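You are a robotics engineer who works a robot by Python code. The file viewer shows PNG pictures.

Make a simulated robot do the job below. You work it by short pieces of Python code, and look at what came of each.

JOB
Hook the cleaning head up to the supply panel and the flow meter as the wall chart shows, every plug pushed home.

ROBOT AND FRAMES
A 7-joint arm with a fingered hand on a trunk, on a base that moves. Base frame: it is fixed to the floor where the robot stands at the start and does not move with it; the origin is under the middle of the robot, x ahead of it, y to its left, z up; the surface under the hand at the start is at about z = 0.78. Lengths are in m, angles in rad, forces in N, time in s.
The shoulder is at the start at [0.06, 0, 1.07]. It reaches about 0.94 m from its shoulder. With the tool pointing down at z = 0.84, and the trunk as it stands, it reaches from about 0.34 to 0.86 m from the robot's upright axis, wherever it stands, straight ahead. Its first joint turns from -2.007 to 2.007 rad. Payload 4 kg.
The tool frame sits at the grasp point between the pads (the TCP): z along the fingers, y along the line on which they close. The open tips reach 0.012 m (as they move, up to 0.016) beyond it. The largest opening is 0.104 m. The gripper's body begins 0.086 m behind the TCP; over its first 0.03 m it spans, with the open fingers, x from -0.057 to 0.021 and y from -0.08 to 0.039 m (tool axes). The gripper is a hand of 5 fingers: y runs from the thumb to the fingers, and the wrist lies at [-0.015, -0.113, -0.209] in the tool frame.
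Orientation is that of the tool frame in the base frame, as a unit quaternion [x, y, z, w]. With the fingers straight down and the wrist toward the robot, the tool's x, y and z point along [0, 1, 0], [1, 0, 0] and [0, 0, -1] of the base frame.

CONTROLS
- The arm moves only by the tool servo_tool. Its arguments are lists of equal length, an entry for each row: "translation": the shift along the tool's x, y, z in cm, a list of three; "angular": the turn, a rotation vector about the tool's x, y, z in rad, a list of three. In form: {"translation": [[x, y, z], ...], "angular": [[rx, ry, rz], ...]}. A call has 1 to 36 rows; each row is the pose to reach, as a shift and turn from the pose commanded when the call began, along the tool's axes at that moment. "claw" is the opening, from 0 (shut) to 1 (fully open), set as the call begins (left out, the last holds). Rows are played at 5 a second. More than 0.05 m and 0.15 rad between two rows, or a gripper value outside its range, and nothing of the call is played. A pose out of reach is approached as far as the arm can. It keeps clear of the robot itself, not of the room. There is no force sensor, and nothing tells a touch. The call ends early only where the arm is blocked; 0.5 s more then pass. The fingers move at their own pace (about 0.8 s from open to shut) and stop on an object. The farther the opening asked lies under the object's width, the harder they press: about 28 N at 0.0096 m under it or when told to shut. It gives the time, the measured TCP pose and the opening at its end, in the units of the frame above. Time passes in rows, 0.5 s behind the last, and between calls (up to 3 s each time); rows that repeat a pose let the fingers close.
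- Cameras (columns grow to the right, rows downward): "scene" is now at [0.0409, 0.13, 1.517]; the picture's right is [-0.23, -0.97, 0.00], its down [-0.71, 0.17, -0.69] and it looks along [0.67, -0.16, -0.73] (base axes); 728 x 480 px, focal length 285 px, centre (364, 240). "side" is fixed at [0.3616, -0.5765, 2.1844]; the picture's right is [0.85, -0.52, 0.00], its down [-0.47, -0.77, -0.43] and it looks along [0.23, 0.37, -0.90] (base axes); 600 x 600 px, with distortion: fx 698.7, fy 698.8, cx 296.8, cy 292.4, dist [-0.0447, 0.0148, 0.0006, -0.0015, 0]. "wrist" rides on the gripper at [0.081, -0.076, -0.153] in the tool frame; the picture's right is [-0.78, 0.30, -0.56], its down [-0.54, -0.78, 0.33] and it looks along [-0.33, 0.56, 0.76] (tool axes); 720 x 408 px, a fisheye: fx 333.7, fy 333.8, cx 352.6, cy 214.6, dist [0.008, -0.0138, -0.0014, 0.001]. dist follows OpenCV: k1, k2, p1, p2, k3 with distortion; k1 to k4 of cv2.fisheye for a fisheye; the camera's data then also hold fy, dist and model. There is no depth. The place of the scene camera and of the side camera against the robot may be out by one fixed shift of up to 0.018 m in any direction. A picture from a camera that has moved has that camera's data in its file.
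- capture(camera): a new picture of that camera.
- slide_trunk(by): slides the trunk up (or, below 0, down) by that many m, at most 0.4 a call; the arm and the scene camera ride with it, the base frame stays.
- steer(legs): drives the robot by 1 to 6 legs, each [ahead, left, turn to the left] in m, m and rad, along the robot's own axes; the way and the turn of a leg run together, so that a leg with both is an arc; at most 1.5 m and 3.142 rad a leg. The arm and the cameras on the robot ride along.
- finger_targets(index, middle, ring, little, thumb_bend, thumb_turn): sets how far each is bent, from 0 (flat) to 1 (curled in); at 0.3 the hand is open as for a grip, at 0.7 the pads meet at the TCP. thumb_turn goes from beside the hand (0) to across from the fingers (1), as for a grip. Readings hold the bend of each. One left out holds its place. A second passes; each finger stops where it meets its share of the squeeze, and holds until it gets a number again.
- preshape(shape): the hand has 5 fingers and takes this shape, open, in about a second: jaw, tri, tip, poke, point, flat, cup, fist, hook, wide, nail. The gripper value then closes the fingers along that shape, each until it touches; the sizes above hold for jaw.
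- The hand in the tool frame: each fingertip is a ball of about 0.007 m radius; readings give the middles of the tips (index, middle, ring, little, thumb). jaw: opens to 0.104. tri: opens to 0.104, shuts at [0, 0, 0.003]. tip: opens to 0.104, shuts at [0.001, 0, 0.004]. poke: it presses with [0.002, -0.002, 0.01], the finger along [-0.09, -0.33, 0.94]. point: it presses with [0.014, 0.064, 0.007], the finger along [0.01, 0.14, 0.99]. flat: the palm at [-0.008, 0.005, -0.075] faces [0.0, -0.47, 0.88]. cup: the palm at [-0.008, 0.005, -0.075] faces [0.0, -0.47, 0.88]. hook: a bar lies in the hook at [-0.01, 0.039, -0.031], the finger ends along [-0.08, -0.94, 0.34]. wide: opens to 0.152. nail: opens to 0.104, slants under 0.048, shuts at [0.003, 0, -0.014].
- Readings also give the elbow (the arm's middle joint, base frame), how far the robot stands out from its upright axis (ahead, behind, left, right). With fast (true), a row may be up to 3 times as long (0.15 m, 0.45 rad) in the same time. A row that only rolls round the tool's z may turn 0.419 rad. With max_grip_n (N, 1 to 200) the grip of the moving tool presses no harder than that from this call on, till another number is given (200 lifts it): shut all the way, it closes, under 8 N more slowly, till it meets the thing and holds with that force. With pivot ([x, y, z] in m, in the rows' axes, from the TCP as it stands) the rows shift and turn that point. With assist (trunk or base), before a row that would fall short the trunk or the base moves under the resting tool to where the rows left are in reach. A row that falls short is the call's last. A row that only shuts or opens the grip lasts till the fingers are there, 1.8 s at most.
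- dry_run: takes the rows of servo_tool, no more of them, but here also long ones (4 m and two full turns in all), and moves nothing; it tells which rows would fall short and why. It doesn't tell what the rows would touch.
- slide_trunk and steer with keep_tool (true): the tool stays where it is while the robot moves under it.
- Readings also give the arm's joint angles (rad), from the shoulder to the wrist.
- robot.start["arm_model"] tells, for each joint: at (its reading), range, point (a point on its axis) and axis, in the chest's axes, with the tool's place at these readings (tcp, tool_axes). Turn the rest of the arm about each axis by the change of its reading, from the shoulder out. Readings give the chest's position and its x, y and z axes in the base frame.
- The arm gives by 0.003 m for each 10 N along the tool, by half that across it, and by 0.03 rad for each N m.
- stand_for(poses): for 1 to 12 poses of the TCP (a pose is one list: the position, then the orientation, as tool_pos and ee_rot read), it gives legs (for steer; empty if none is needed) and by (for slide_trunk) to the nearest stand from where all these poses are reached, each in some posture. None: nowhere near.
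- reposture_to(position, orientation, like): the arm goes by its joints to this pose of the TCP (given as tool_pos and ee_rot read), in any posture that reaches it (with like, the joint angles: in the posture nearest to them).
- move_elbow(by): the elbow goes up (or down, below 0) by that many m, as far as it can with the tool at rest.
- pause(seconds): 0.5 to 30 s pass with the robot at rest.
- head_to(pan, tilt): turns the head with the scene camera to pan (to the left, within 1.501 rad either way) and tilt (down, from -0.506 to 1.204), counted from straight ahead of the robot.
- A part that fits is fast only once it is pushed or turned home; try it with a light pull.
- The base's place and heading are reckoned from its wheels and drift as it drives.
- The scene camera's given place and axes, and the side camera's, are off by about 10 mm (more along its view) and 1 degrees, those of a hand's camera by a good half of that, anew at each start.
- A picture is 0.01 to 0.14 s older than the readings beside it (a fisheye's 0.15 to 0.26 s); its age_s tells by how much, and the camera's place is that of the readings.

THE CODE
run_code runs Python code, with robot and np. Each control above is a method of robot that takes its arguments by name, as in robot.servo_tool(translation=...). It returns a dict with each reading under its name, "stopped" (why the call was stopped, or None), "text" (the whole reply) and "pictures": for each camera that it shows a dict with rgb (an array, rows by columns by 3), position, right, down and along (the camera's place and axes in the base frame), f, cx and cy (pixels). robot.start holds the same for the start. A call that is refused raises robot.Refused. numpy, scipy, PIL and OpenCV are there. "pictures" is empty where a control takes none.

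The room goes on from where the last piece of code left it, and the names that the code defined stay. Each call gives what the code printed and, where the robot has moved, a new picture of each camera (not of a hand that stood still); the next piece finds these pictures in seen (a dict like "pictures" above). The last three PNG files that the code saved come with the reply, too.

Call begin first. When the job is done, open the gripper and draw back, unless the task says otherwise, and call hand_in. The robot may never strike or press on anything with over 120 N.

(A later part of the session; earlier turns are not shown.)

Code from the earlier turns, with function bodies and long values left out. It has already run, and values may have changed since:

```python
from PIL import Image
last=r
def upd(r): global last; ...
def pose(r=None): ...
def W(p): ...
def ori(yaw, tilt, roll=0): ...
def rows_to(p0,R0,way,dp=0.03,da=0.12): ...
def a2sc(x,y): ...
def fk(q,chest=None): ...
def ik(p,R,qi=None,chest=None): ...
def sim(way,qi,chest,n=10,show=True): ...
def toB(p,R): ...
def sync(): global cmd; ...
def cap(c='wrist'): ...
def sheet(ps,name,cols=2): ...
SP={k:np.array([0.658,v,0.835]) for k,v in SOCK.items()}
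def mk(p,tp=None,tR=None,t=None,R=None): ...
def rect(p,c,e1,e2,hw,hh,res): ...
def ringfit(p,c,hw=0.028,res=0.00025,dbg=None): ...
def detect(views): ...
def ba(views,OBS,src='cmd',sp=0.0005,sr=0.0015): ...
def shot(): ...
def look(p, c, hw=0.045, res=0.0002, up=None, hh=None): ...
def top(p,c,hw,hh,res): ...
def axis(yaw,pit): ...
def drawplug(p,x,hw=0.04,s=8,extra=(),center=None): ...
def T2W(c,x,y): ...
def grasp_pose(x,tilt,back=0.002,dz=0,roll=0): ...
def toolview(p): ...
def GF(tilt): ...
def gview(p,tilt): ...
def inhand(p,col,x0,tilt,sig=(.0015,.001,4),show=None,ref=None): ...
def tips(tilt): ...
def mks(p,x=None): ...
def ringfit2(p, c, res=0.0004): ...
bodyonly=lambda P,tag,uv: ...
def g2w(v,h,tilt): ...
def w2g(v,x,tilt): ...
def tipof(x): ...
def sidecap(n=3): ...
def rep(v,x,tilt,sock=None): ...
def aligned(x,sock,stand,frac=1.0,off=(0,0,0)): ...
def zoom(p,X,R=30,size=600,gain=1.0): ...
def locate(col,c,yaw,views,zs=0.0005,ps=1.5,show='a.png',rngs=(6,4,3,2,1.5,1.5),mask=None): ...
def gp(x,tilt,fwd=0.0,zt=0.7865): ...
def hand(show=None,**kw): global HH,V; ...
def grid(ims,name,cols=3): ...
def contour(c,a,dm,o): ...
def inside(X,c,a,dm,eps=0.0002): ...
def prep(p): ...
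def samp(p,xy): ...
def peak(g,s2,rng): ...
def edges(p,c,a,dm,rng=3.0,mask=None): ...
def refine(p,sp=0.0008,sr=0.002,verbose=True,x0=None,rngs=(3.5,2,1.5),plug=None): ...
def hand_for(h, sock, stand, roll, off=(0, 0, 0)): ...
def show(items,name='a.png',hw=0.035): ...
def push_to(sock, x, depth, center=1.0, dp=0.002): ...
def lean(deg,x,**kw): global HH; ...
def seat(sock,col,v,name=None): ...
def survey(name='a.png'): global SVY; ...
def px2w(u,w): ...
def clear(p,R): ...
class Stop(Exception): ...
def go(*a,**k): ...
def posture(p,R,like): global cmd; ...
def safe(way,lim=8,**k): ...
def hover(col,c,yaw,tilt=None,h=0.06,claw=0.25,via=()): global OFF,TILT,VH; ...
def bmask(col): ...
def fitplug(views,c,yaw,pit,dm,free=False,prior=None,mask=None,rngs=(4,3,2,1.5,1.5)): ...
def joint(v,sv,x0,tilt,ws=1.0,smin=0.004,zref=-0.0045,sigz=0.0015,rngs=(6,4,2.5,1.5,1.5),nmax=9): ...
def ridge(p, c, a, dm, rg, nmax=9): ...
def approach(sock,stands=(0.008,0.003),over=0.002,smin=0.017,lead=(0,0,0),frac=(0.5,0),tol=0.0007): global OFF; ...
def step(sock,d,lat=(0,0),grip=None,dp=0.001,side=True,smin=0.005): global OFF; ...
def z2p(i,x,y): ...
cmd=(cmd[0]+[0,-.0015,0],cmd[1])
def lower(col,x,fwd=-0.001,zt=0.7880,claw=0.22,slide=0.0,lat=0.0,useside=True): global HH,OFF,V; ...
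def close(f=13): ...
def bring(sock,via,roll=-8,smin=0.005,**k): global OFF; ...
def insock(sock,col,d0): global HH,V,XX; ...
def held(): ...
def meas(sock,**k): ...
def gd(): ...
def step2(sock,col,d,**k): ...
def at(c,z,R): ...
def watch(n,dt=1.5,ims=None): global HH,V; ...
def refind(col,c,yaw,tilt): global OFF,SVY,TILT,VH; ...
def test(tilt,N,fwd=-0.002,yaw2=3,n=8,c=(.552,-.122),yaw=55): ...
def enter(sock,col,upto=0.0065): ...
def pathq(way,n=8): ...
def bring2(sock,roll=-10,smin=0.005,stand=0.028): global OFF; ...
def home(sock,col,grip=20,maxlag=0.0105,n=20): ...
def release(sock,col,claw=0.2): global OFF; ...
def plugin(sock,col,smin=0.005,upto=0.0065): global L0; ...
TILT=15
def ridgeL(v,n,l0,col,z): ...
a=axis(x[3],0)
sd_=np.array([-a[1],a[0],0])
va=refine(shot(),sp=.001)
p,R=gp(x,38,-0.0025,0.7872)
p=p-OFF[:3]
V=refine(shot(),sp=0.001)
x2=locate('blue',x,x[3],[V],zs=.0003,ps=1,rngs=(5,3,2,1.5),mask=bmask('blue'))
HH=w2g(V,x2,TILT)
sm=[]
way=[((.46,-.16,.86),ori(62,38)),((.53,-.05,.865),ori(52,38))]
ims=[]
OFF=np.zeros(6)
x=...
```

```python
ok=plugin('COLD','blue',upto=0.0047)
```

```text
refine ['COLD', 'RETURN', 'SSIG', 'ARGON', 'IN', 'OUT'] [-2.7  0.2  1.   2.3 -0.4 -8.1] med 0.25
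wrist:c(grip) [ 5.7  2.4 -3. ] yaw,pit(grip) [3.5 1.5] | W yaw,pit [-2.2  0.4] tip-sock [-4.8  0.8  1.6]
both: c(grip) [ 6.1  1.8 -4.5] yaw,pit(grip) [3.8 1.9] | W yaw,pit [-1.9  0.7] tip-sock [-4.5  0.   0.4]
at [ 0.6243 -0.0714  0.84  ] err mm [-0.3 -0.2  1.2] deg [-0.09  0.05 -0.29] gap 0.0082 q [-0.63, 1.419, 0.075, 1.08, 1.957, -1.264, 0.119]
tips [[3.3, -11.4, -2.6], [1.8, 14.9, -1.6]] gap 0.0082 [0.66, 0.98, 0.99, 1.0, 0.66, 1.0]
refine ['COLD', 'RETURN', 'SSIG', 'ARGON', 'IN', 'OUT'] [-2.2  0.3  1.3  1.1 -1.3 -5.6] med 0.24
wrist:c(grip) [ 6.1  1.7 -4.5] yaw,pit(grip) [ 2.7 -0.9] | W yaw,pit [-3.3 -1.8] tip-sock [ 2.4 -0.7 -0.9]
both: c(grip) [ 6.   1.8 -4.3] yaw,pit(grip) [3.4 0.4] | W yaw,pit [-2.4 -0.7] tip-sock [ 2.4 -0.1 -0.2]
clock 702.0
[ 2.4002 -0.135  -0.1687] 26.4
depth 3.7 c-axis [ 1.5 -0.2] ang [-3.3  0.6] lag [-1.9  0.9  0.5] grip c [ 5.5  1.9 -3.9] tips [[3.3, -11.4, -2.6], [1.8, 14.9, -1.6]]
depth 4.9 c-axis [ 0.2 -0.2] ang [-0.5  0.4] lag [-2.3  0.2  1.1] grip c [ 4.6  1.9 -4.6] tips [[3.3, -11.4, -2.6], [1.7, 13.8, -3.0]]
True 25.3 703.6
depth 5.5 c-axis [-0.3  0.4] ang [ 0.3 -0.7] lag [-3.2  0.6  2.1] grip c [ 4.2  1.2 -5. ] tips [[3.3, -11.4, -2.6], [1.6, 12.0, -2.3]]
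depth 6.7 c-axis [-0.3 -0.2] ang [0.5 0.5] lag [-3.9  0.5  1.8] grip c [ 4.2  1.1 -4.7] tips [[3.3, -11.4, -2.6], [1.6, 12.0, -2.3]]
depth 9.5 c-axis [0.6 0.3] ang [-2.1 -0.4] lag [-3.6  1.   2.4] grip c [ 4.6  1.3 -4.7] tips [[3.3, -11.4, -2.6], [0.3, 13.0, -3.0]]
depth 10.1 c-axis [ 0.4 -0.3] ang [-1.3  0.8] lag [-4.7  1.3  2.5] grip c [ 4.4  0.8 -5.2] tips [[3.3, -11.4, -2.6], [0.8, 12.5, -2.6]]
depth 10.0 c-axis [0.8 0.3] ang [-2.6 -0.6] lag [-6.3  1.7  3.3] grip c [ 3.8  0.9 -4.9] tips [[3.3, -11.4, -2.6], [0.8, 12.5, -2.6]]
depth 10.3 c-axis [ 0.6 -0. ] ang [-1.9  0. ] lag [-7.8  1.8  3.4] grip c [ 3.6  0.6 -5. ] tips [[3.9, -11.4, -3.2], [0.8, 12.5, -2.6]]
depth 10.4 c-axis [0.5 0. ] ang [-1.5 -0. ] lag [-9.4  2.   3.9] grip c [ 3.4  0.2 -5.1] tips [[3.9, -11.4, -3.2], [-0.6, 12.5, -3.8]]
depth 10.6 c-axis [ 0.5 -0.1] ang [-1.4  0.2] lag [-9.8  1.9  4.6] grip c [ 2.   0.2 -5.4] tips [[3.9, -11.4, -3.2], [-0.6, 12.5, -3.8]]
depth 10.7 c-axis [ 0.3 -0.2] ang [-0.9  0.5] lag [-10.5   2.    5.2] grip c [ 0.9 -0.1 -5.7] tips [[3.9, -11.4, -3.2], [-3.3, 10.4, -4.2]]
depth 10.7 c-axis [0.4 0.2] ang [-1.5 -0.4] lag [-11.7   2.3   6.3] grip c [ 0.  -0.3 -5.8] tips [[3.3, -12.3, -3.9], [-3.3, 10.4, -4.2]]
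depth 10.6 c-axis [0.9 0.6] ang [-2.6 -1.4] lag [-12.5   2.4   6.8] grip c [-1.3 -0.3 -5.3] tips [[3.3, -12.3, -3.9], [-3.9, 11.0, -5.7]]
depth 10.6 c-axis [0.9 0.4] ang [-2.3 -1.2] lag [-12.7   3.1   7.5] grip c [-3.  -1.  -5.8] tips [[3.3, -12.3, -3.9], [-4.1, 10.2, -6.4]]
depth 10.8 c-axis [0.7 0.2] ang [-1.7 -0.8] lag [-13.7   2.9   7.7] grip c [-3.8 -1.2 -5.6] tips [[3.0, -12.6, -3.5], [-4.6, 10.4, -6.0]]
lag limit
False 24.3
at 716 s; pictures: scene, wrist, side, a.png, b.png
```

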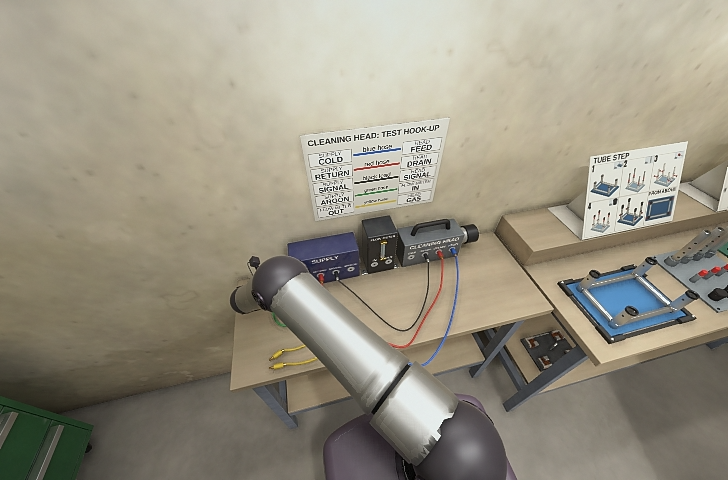

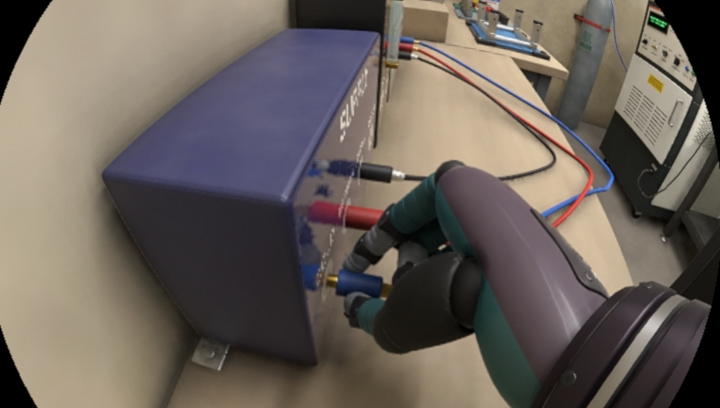

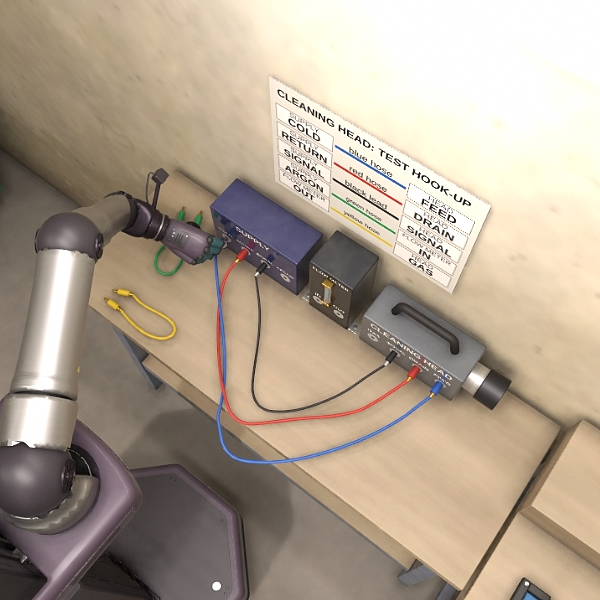

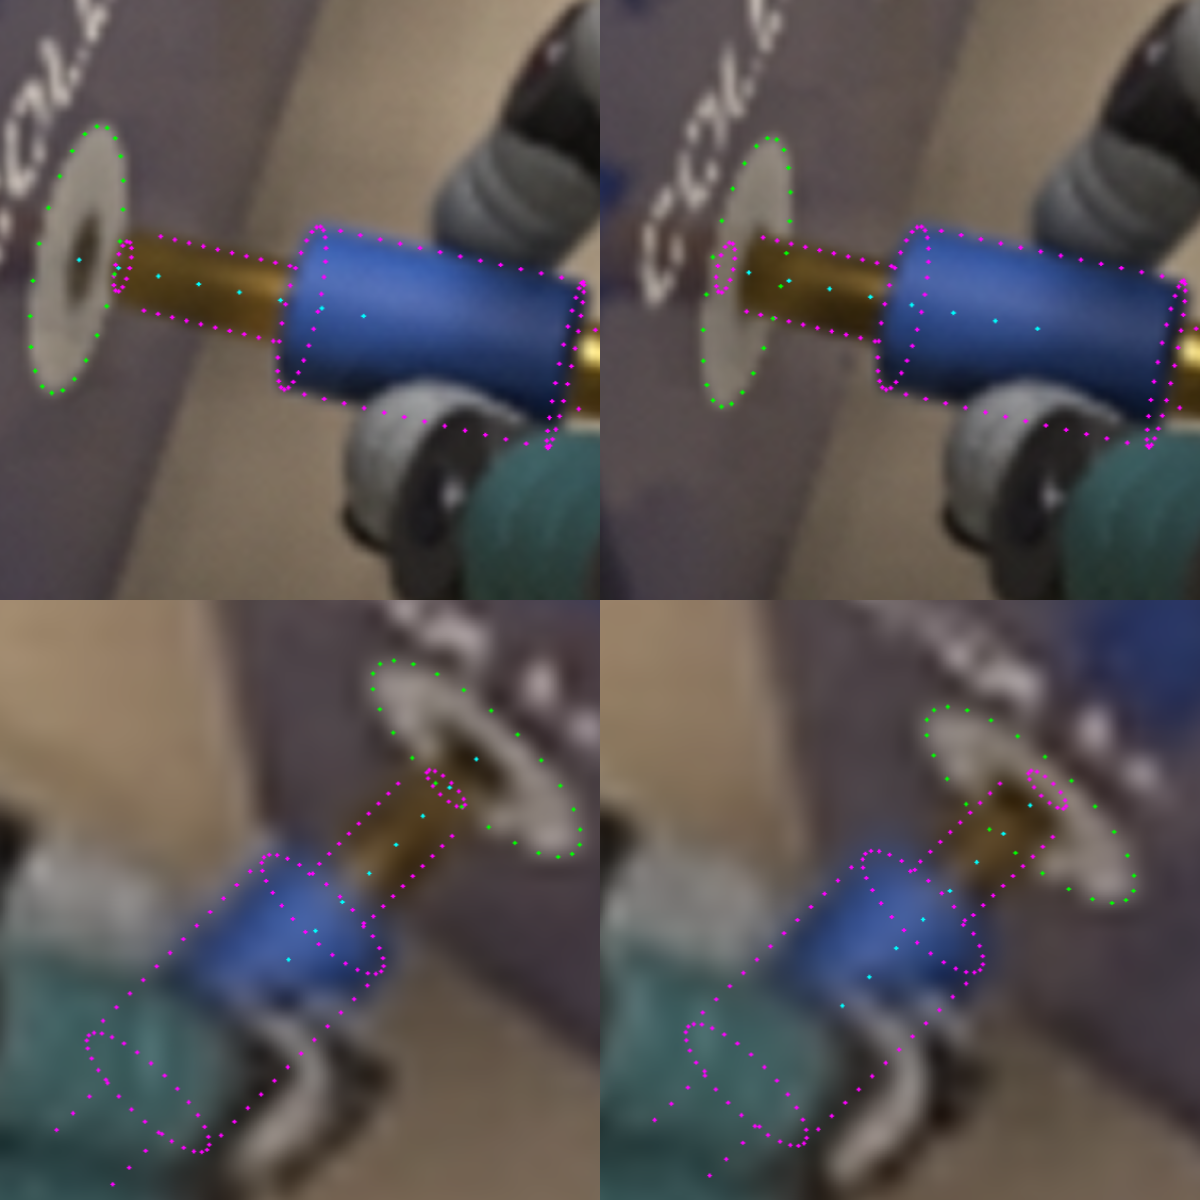

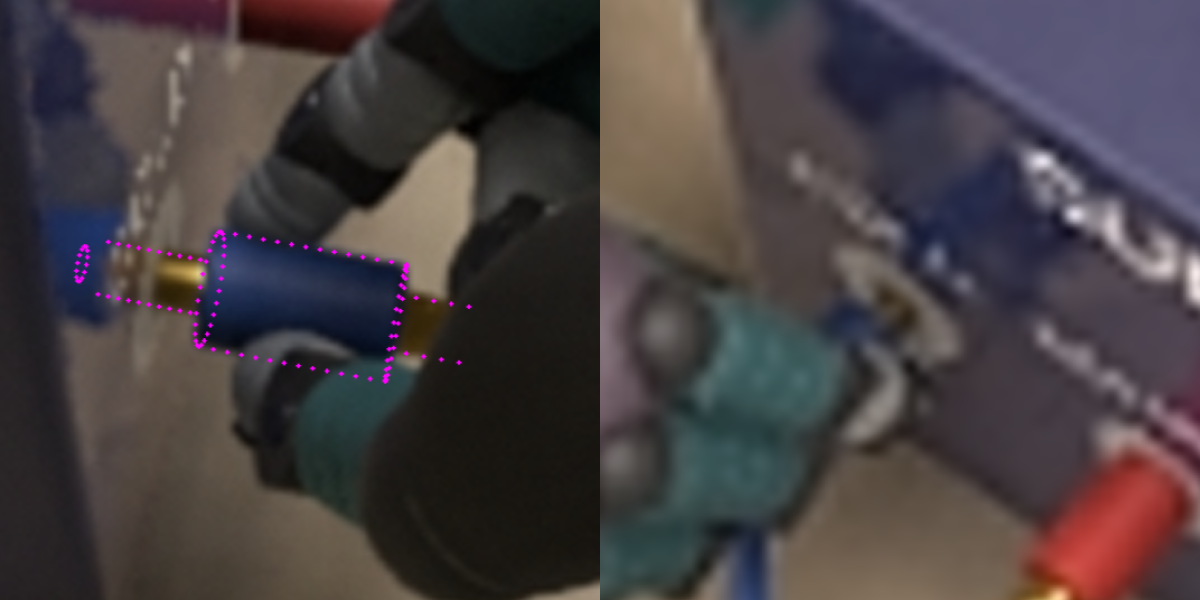

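```python
OFF0=np.array([-.0023,.0003,.001]);L0=OFF0[0]
e=V['off'][:3]-OFF0;print(e*1000)
go((cmd[0]+e+[-.002,0,0],None),dp=.003,hold=1,quiet=True)
OFF=V['off'].copy();OFF[:3]=OFF0
x=insock('COLD','blue',.01);print((tipof(x)-SP['COLD'])*1000,V['off']*1000,HH[:3]*1000);tips(TILT)
def regrip(sock,col,cx=0.006,cy=0.001,cz=-0.0035,roll=-10,claw=0.17):
    global OFF,HH
    go((cmd[0],None),claw=claw,max_grip_n=200,hold=3,quiet=True)
    x=insock(sock,col,.01);OFF=V['off'].copy();h=HH.copy();h[:5]=(cx,cy,cz,0,0)
    d=(tipof(x)-SP[sock])[0];p,R=hand_for(h,sock,-d,roll)
    go((p-OFF[:3],R),dp=.004,hold=1,quiet=True);HH=h
    x=insock(sock,col,.01);OFF=V['off'].copy();print('open: depth %.1f'%((tipof(x)-SP[sock])[0]*1000),'grip c',(HH[:3]*1000).round(1),'off',(OFF*1000).round(1));tips(TILT)
    return x
x=regrip('COLD','blue')
Image.fromarray(np.hstack([drawplug(V,XX,hw=.04),zoom(sidecap(),SP['COLD'],22)])).save('a.png')
```

```text
[-11.3828   2.6186   6.7033]
[11.0538 -0.2863 -0.0367] [ -2.0066  -0.297    1.3693   1.2362  -2.6442 -11.6896] [-1.8837 -0.7279 -5.9473]
tips [[3.8, -12.4, -3.7], [-3.9, 11.2, -5.7]] gap 0.0051 [0.64, 1.0, 1.0, 1.0, 0.67, 1.0]
open: depth 11.2 grip c [ 5.9  0.5 -4. ] off [-0.4 -0.2  0.7  3.  -3.5 -9.9]
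tips [[2.8, -16.2, -3.9], [1.7, 16.8, -2.1]] gap 0.0163 [0.62, 0.93, 0.95, 0.96, 0.63, 1.0]
at 720 s; pictures: scene, wrist, side, a.png
```

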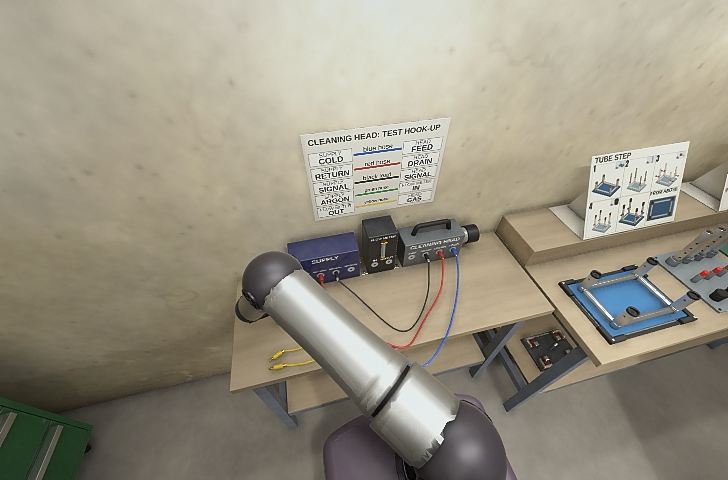

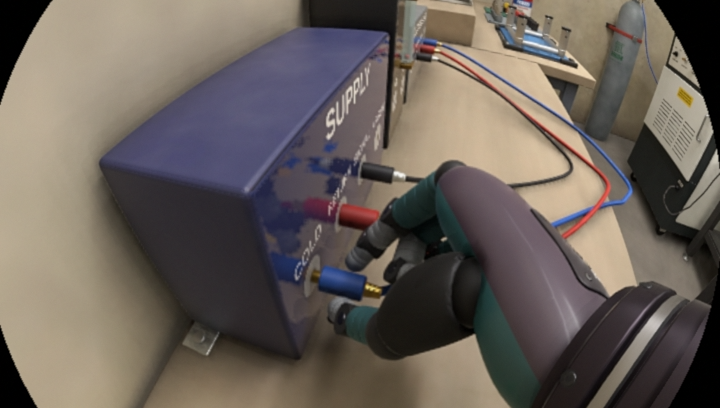

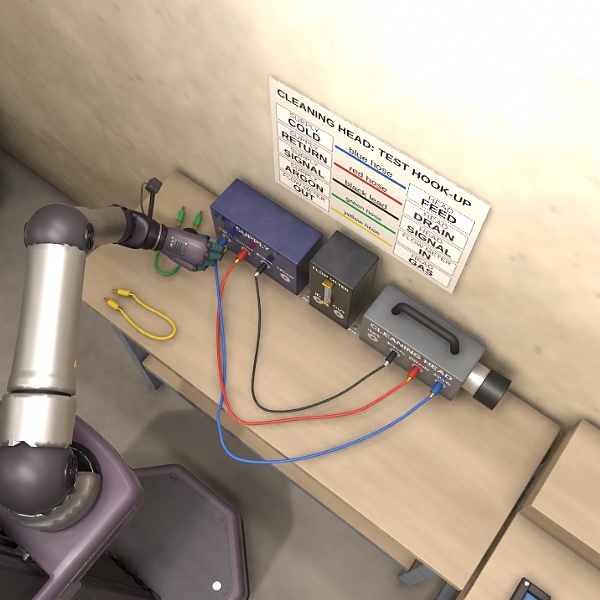

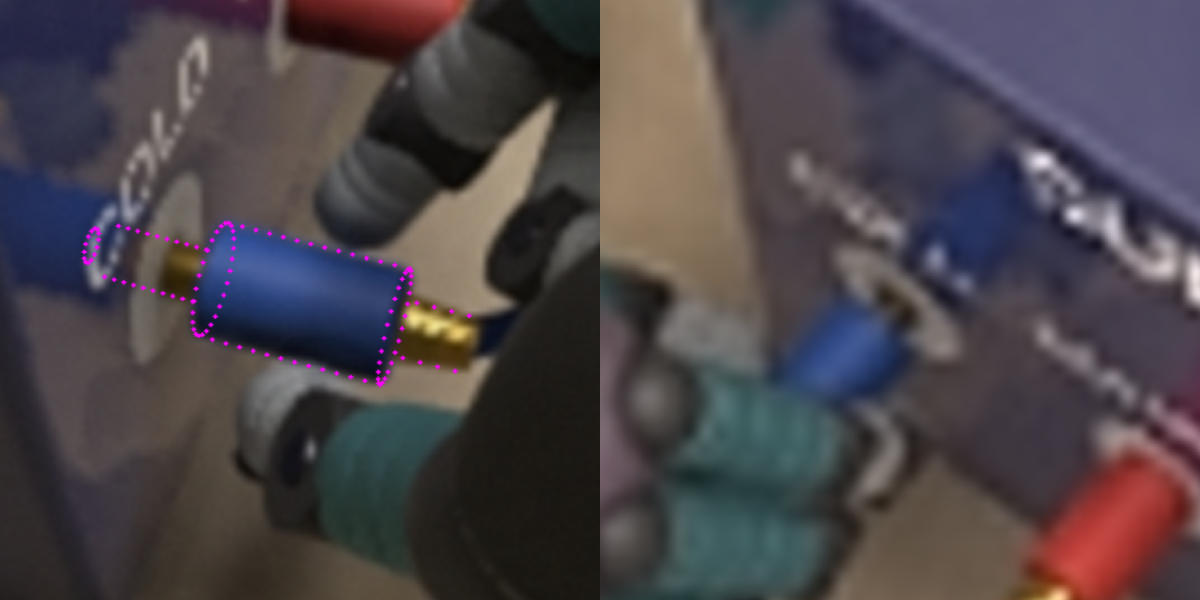

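```python
def home(sock,col,grip=20,maxlag=0.009,n=16,ky=0.0,kz=0.25):
    x=insock(sock,col,0.004);fin=0
    for i in range(n):
        d=(tipof(x)-SP[sock])[0];e=V['off'][:3]-OFF0;lag=-e[0]
        if d>x[7]-0.0016:
            fin+=1
            if fin>=2 and lag>0.0055 or lag>0.007 or fin>=4: print('HOME');return True
        if lag>maxlag or HH[0]<-0.002: print('lag/slip limit');break
        st=0.0012 if fin else 0.002
        lat=np.clip(0.7*(e[1:]-np.array([ky,kz])*max(lag+st*.5,0)),-.0007,.0007)
        x=step2(sock,col,st,lat=lat,grip=grip)
    return False
OFF0=np.array([-.0012,0,.0007]);L0=OFF0[0]
go((cmd[0],None),claw=0.0,max_grip_n=8,hold=3,quiet=True)
ok=home('COLD','blue');print(ok,gd())
Image.fromarray(np.hstack([drawplug(V,XX,hw=.04),zoom(sidecap(),SP['COLD'],22)])).save('a.png')
```

```text
depth 11.2 c-axis [ 0.8 -0.1] ang [-2.5  0.4] lag [-2.7  0.6  1.2] grip c [ 6.3  0.9 -4.8] tips [[3.1, -10.9, -2.9], [2.0, 13.4, -1.9]]
depth 11.2 c-axis [ 0.3 -0.2] ang [-1.2  0.6] lag [-4.3  0.2  1.5] grip c [ 5.9  0.6 -5.2] tips [[3.1, -10.9, -2.9], [1.9, 11.8, -2.3]]
depth 11.4 c-axis [0.6 0.1] ang [-2.1 -0. ] lag [-5.5  0.5  2.1] grip c [ 5.2  0.4 -5.4] tips [[4.3, -11.2, -3.7], [1.6, 11.8, -2.8]]
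depth 12.2 c-axis [ 0.4 -0.1] ang [-1.5  0.4] lag [-6.7  0.2  2.1] grip c [ 5.3  0.1 -5.6] tips [[4.3, -11.2, -3.7], [0.9, 12.4, -2.3]]
depth 12.5 c-axis [0.6 0.1] ang [-2.2 -0. ] lag [-8.4  0.6  2.8] grip c [ 5.3 -0.2 -6. ] tips [[4.3, -11.2, -3.7], [0.9, 12.4, -2.3]]
depth 14.5 c-axis [ 0.8 -0.1] ang [-2.7  0.3] lag [-8.7  0.9  3.1] grip c [ 5.6 -0.5 -6.5] tips [[3.6, -11.7, -4.3], [0.9, 12.4, -2.3]]
depth 17.3 c-axis [ 0.7 -0.1] ang [-3.   0.2] lag [-7.7  0.2  3.2] grip c [ 5.4 -0.5 -6.9] tips [[3.6, -11.7, -4.3], [0.9, 12.4, -2.3]]
depth 17.0 c-axis [ 0.7 -0. ] ang [-2.9  0.1] lag [-8.7  0.3  2.9] grip c [ 4.8 -0.8 -7.1] tips [[3.6, -11.7, -4.3], [-0.1, 11.4, -4.0]]
HOME
True 23.4
at 729 s; pictures: scene, wrist, side, a.png
```

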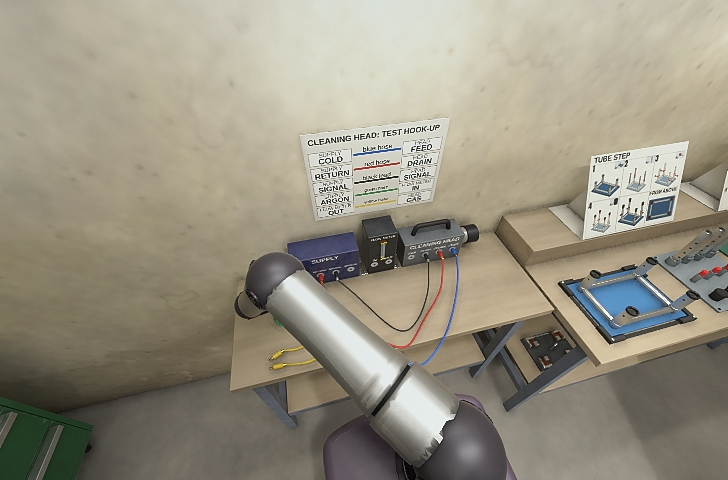

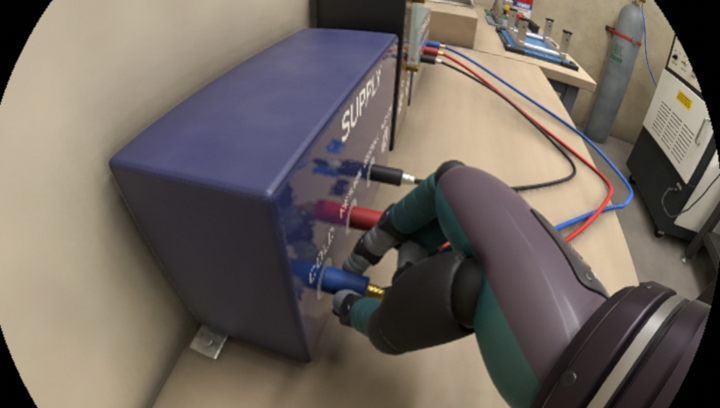

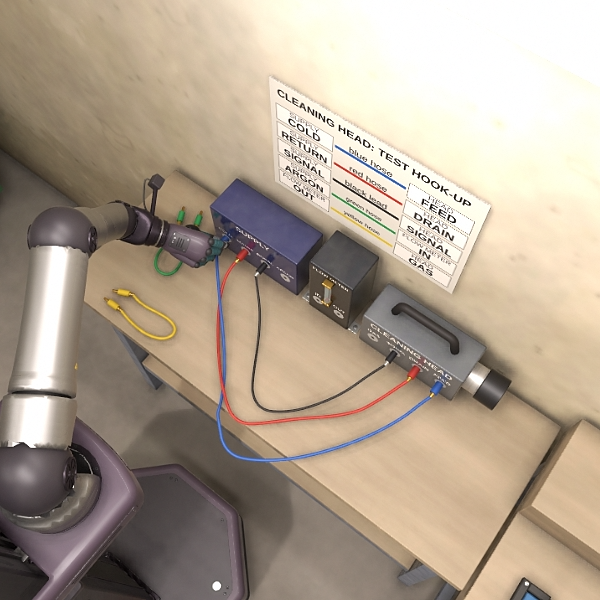

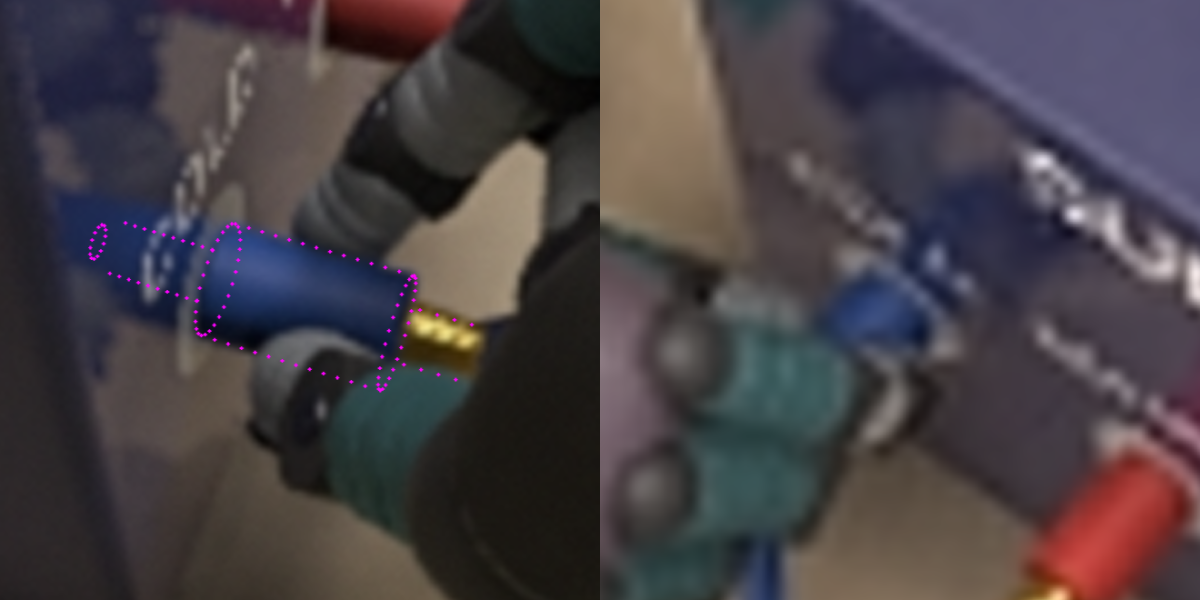

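```python
release('COLD','blue')
way=[(cmd[0]+[-.04,0,.05],None),((.50,-.15,.95),ori(25,40)),((.48,-.42,.97),ori(50,40))]
safe(way,lim=-3,hold=1)
survey('c.png')
```

```text
depth 17.1 c-axis [ 0.7 -0. ] ang [-2.9  0.2] lag [-0.2 -0.   2.6] grip c [ 6.  -0.5 -6.7] tips [[3.0, -12.0, -2.7], [1.7, 11.2, -2.2]]
refine ['COLD', 'RETURN', 'SSIG', 'ARGON', 'IN'] [-0.4  0.2  1.5  3.9 -2.9 -4.5] med 0.19
COLD gap body-ring mm 0.4 [-0.6  0.2] 0.16 32
at [ 0.4774 -0.4199  0.9703] err mm [-2.6  0.1  0.3] deg [ 0.24  0.22 -0.26] gap 0.0206 q [0.391, 0.763, -0.318, 2.197, -0.852, -0.908, 1.333]
at 738 s; pictures: scene, wrist, side, b.png, c.png
```

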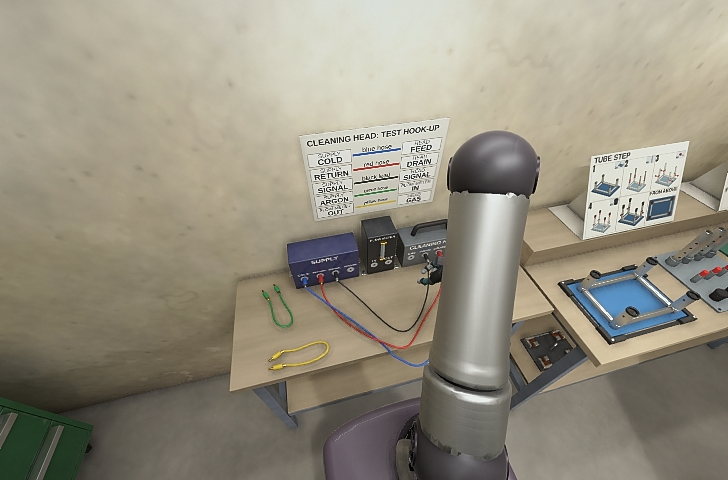

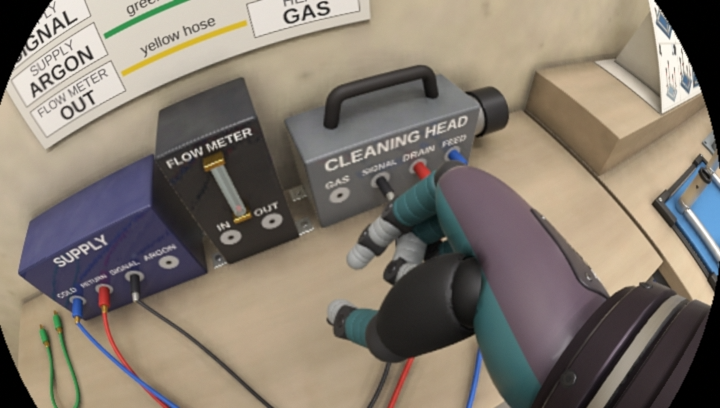

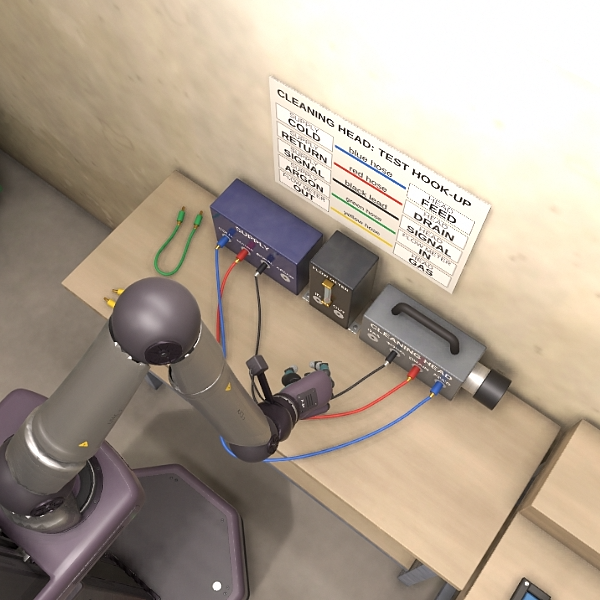

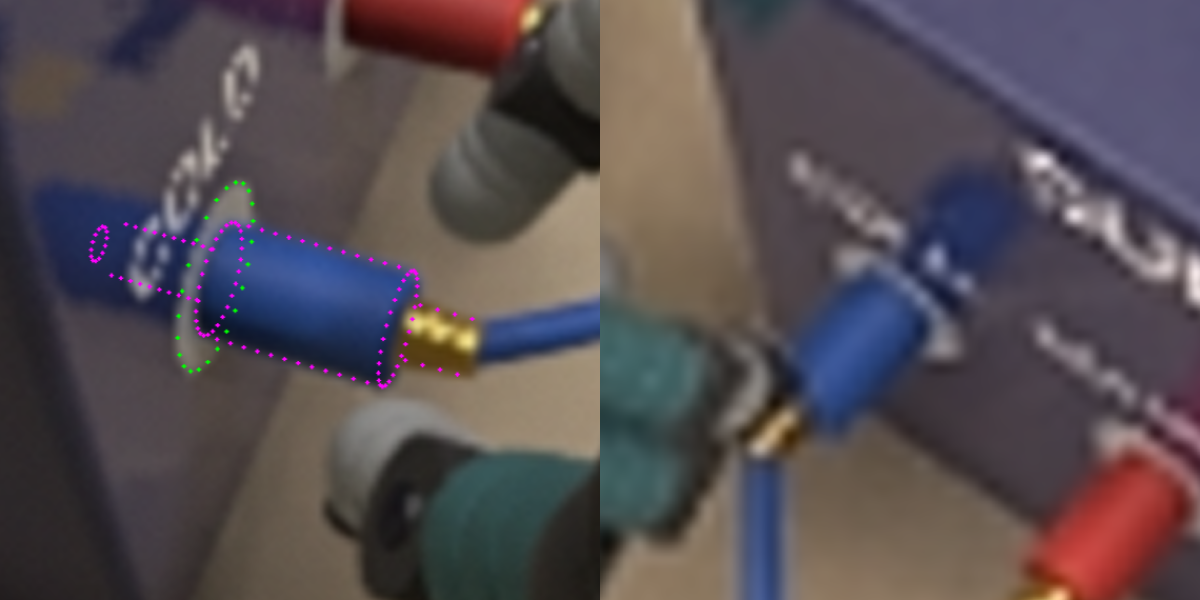

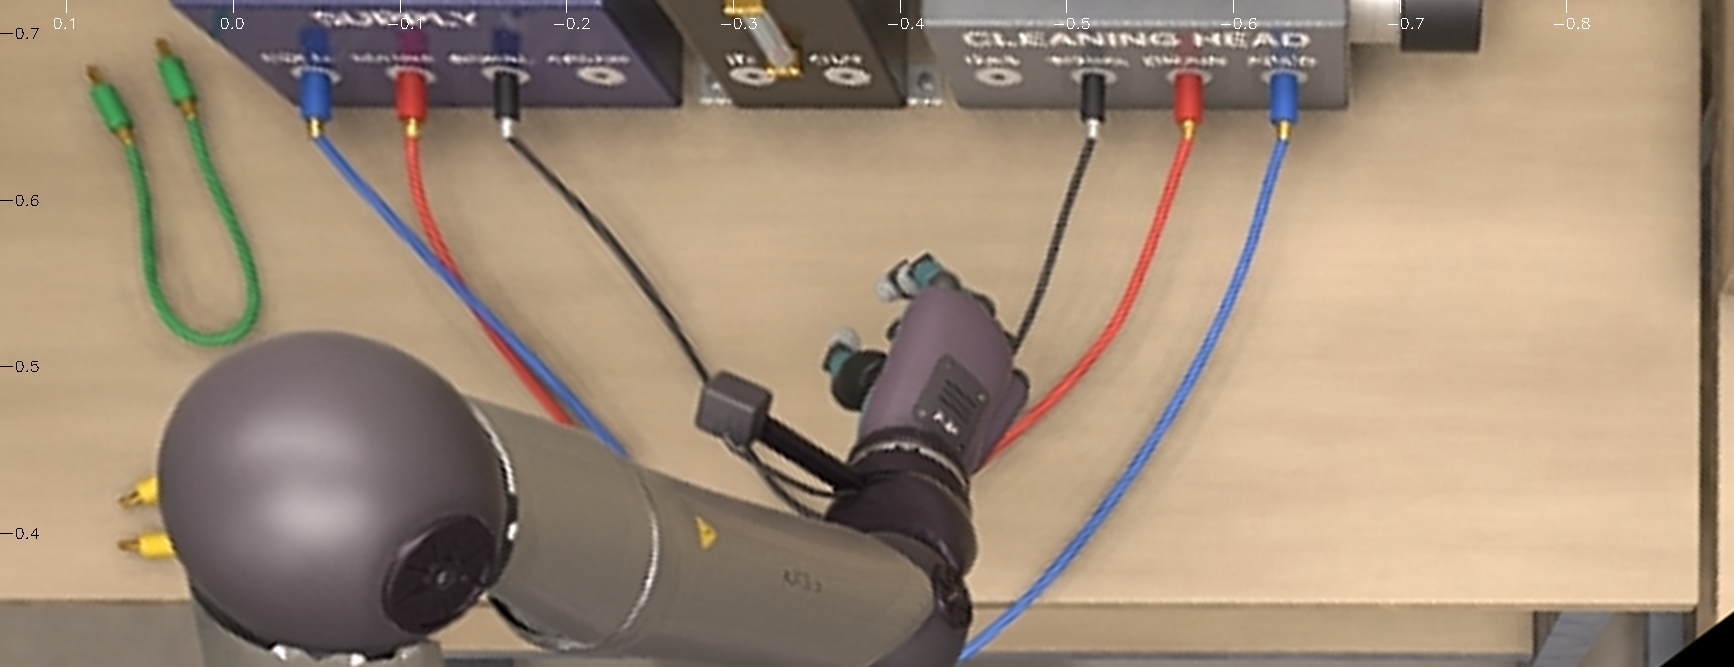

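```python
for c,yw in [((.654,.072),26),((.670,.0325),22)]:
    p,R=gp(np.r_[c[0],c[1],0,yw],40);print(clear(p,R))
    way=[((.50,-.08,.95),ori(35,40)),(p+[-.02,-.01,.06],R),(p,R)];pathq(way)
    T,A=rows_to(cmd[0],cmd[1],way,0.1,0.3);print(robot.dry_run(translation=T,angular=A)['text'][:300])
print(last['chest'] if 'chest' in last else last.keys())
```

```text
[147.  29.  62.  39.  38. 112.  20.  11.]
  q [-0.64  0.81  0.01  2.14  1.03 -0.81  0.74] err 0.0
  q [-0.75  1.32  0.01  1.24  1.66 -0.82  0.18] err 0.0
  q [-0.74  1.51  0.    1.01  1.69 -0.81  0.13] err 0.0
  min|q6| 0.78 maxstep 0.26
every row is in reach
fingertips at the last pose, as now bent (base frame): [[0.597, 0.292, 0.787], [0.554, 0.279, 0.821], [0.54, 0.267, 0.816], [0.53, 0.259, 0.814], [0.57, 0.316, 0.788]]
[123.  29.  62.  12.  32. 112.  20.  11.]
  q [-0.64  0.81  0.01  2.14  1.03 -0.81  0.74] err 0.0
  q [-0.69  1.31  0.01  1.26  1.66 -0.82  0.2 ] err 0.0
  q [-0.68  1.51  0.    1.02  1.69 -0.82  0.14] err 0.0
  min|q6| 0.78 maxstep 0.26
every row is in reach
fingertips at the last pose, as now bent (base frame): [[0.625, 0.26, 0.787], [0.582, 0.25, 0.821], [0.566, 0.239, 0.816], [0.556, 0.231, 0.814], [0.6, 0.286, 0.788]]
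dict_keys(['stopped', 'text', 'clock', 'tool_pos', 'ee_rot', 'finger_gap', 'shape', 'bend', 'fingertips', 'joint angles', 'elbow', "joints allow a turn about the tool's z of", 'trunk travel left (down, up)', 'robot x, y, heading', 'stands out', 'chest position', 'chest axes', 'head pan, tilt', 'pictures'])
at 738 s; pictures: scene, wrist, side
```

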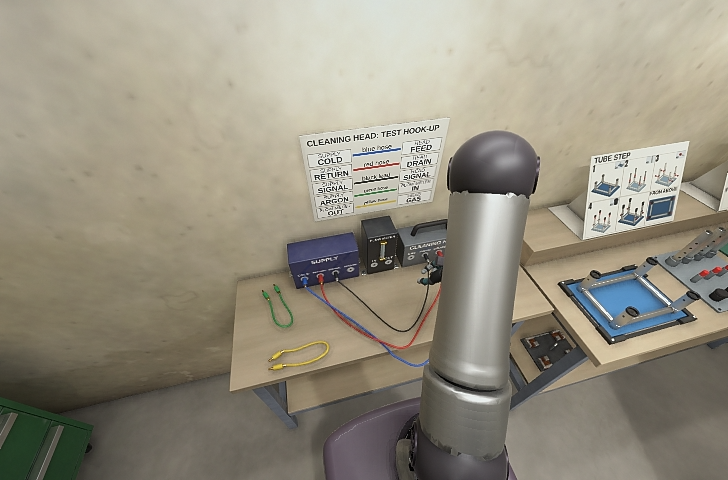

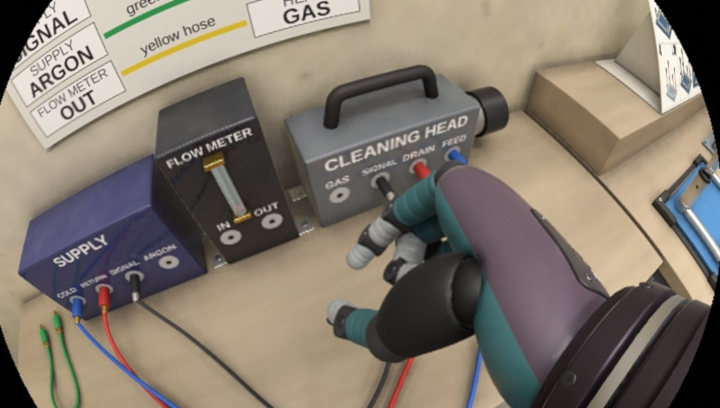

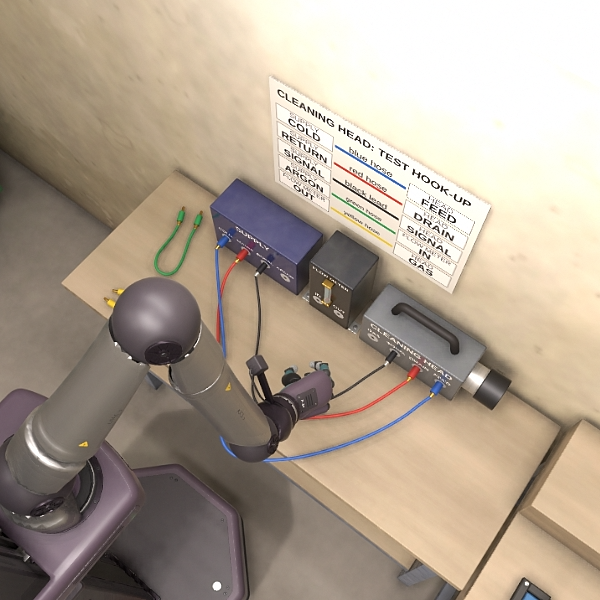

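```python
x=hover('green',(.654,.072),26,tilt=40,via=[((.50,-.08,.95),ori(35,40))],claw=0.2)
Image.open('a.png').save('b.png')
x=lower('green',x,fwd=-0.002,zt=0.7868,claw=0.18)
```

```text
clear [170.  89. 121.  54.  75. 172.  58.  71.] [147.  29.  62.  39.  38. 112.  20.  11.]
at [0.6294 0.0597 0.8502] err mm [-0.3  0.1  1. ] deg [ 0.24 -0.02 -0.44] gap 0.0206 q [-0.735, 1.302, 0.03, 1.26, 1.642, -0.831, 0.195]
refine ['COLD', 'RETURN', 'SSIG', 'ARGON'] [-0.2  0.9  0.1  1.5  0.1 -3.6] med 0.13
plug [ 0.6538  0.0717  0.7882 26.431   0.7739] res 0.2 110
refine ['COLD', 'RETURN', 'SSIG', 'ARGON'] [-0.1  0.7  1.3  0.4 -0.3 -3.6] med 0.12
tips [[3.0, -16.0, -2.8], [1.4, 17.5, -2.3]] gap 0.0178 [0.62, 0.93, 0.95, 0.96, 0.63, 1.0]
plug [ 0.6541  0.0719  0.788  26.6601  0.6628] res 0.22 118
at [0.6495 0.0692 0.7915] err mm [-1.2  0.3  3.4] deg [ 0.17 -0.35 -0.47] gap 0.0178 q [-0.721, 1.494, 0.038, 1.038, 1.634, -0.829, 0.161]
refine ['COLD', 'RETURN', 'SSIG', 'ARGON'] [-0.3  0.5  3.1 -0.6 -0.8 -7.4] med 0.14
tips [[3.0, -16.0, -2.8], [2.3, 16.8, -1.8]] gap 0.0173 [0.62, 0.93, 0.95, 0.96, 0.63, 1.0]
plug [ 0.6542  0.0712  0.7868 26.2696 -0.1782] res 0.19 62
in grip frame [ 4.3 -0.2 -4.4] [ 0.  -0.2] tcp [0.6503 0.0694 0.7912]
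at 747 s; pictures: scene, wrist, side, b.png, a.png
```

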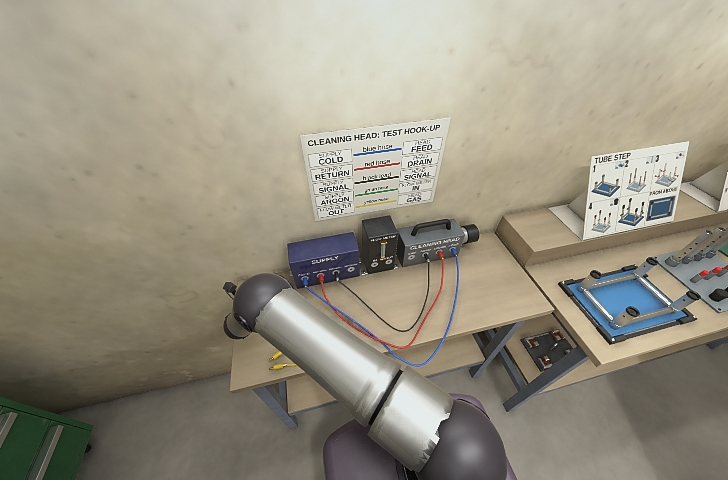

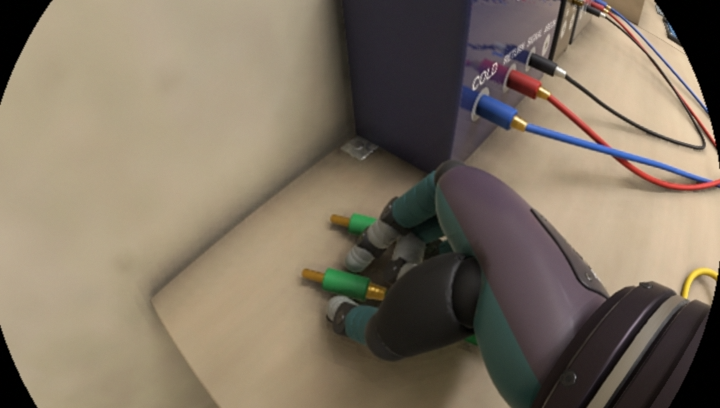

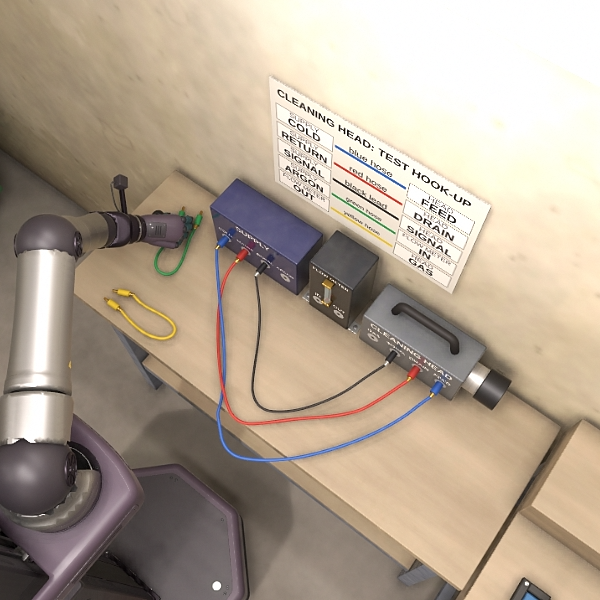

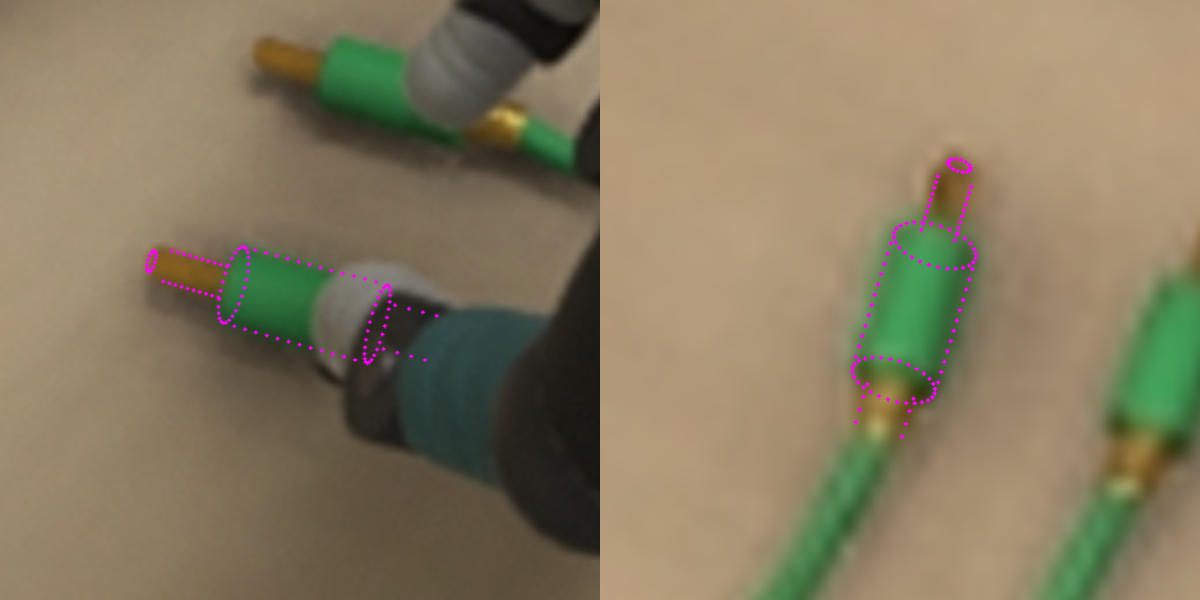

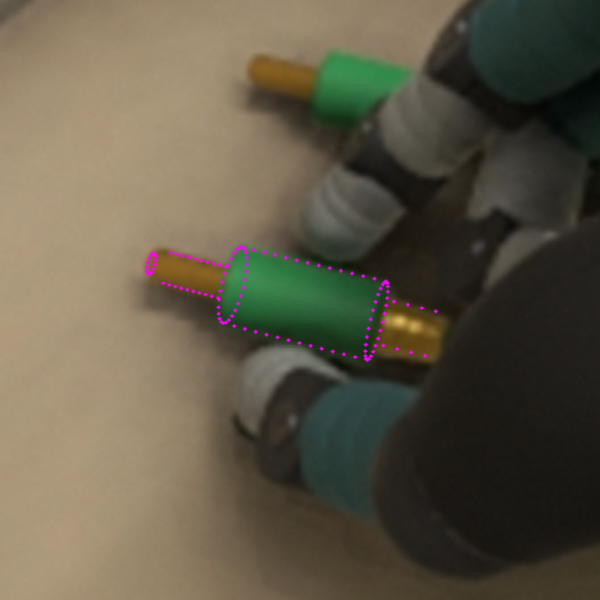

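```python
go((cmd[0]+[0,0,.0015],None),quiet=True)
close(8);print(gd());ims=[];OFF[2]=.0005
safe(((.62,.065,.85),ori(26,40)),dp=.015,hold=0);watch(1,ims=ims)
s1=zoom(sidecap(),(.6,.04,.8),55,600)
safe(((.57,.05,.92),ori(26,40)),dp=.015,hold=0);watch(2,ims=ims)
s2=zoom(sidecap(),(.6,.04,.8),55,600)
Image.fromarray(np.hstack(ims)).save('a.png');Image.fromarray(np.hstack([s1,s2])).save('b.png')
```

```text
tips [[3.5, -12.1, -3.7], [1.9, 12.6, -2.1]] gap 0.0067 [0.65, 0.99, 1.0, 1.0, 0.67, 1.0]
24.8
at [0.6198 0.0655 0.8497] err mm [-0.2  0.5 -0.3] deg [ 0.06 -0.06 -0.24] gap 0.0079 q [-0.742, 1.3, 0.052, 1.276, 1.621, -0.859, 0.218]
753.2 gd 24.7 c [ 3.3  1.3 -2.7] [-0.9 10.7] z@y0 -5.8 tips [[3.5, -12.1, -3.7], [3.5, 12.5, -1.0]]
at [0.5695 0.05   0.92  ] err mm [-0.5  0.  -0. ] deg [ 0.06 -0.06 -0.24] gap 0.0079 q [-0.782, 1.063, 0.058, 1.56, 1.625, -0.885, 0.286]
757.7 gd 24.8 c [ 3.7  1.1 -3.5] [-3.7 12.9] z@y0 -6.0 tips [[3.5, -12.1, -3.7], [3.0, 12.5, -1.0]]
760.0 gd 24.8 c [ 3.6  1.3 -3. ] [-5.  11.6] z@y0 -5.9 tips [[3.5, -12.1, -3.7], [3.0, 12.5, -1.0]]
at 760 s; pictures: scene, wrist, side, a.png, b.png
```

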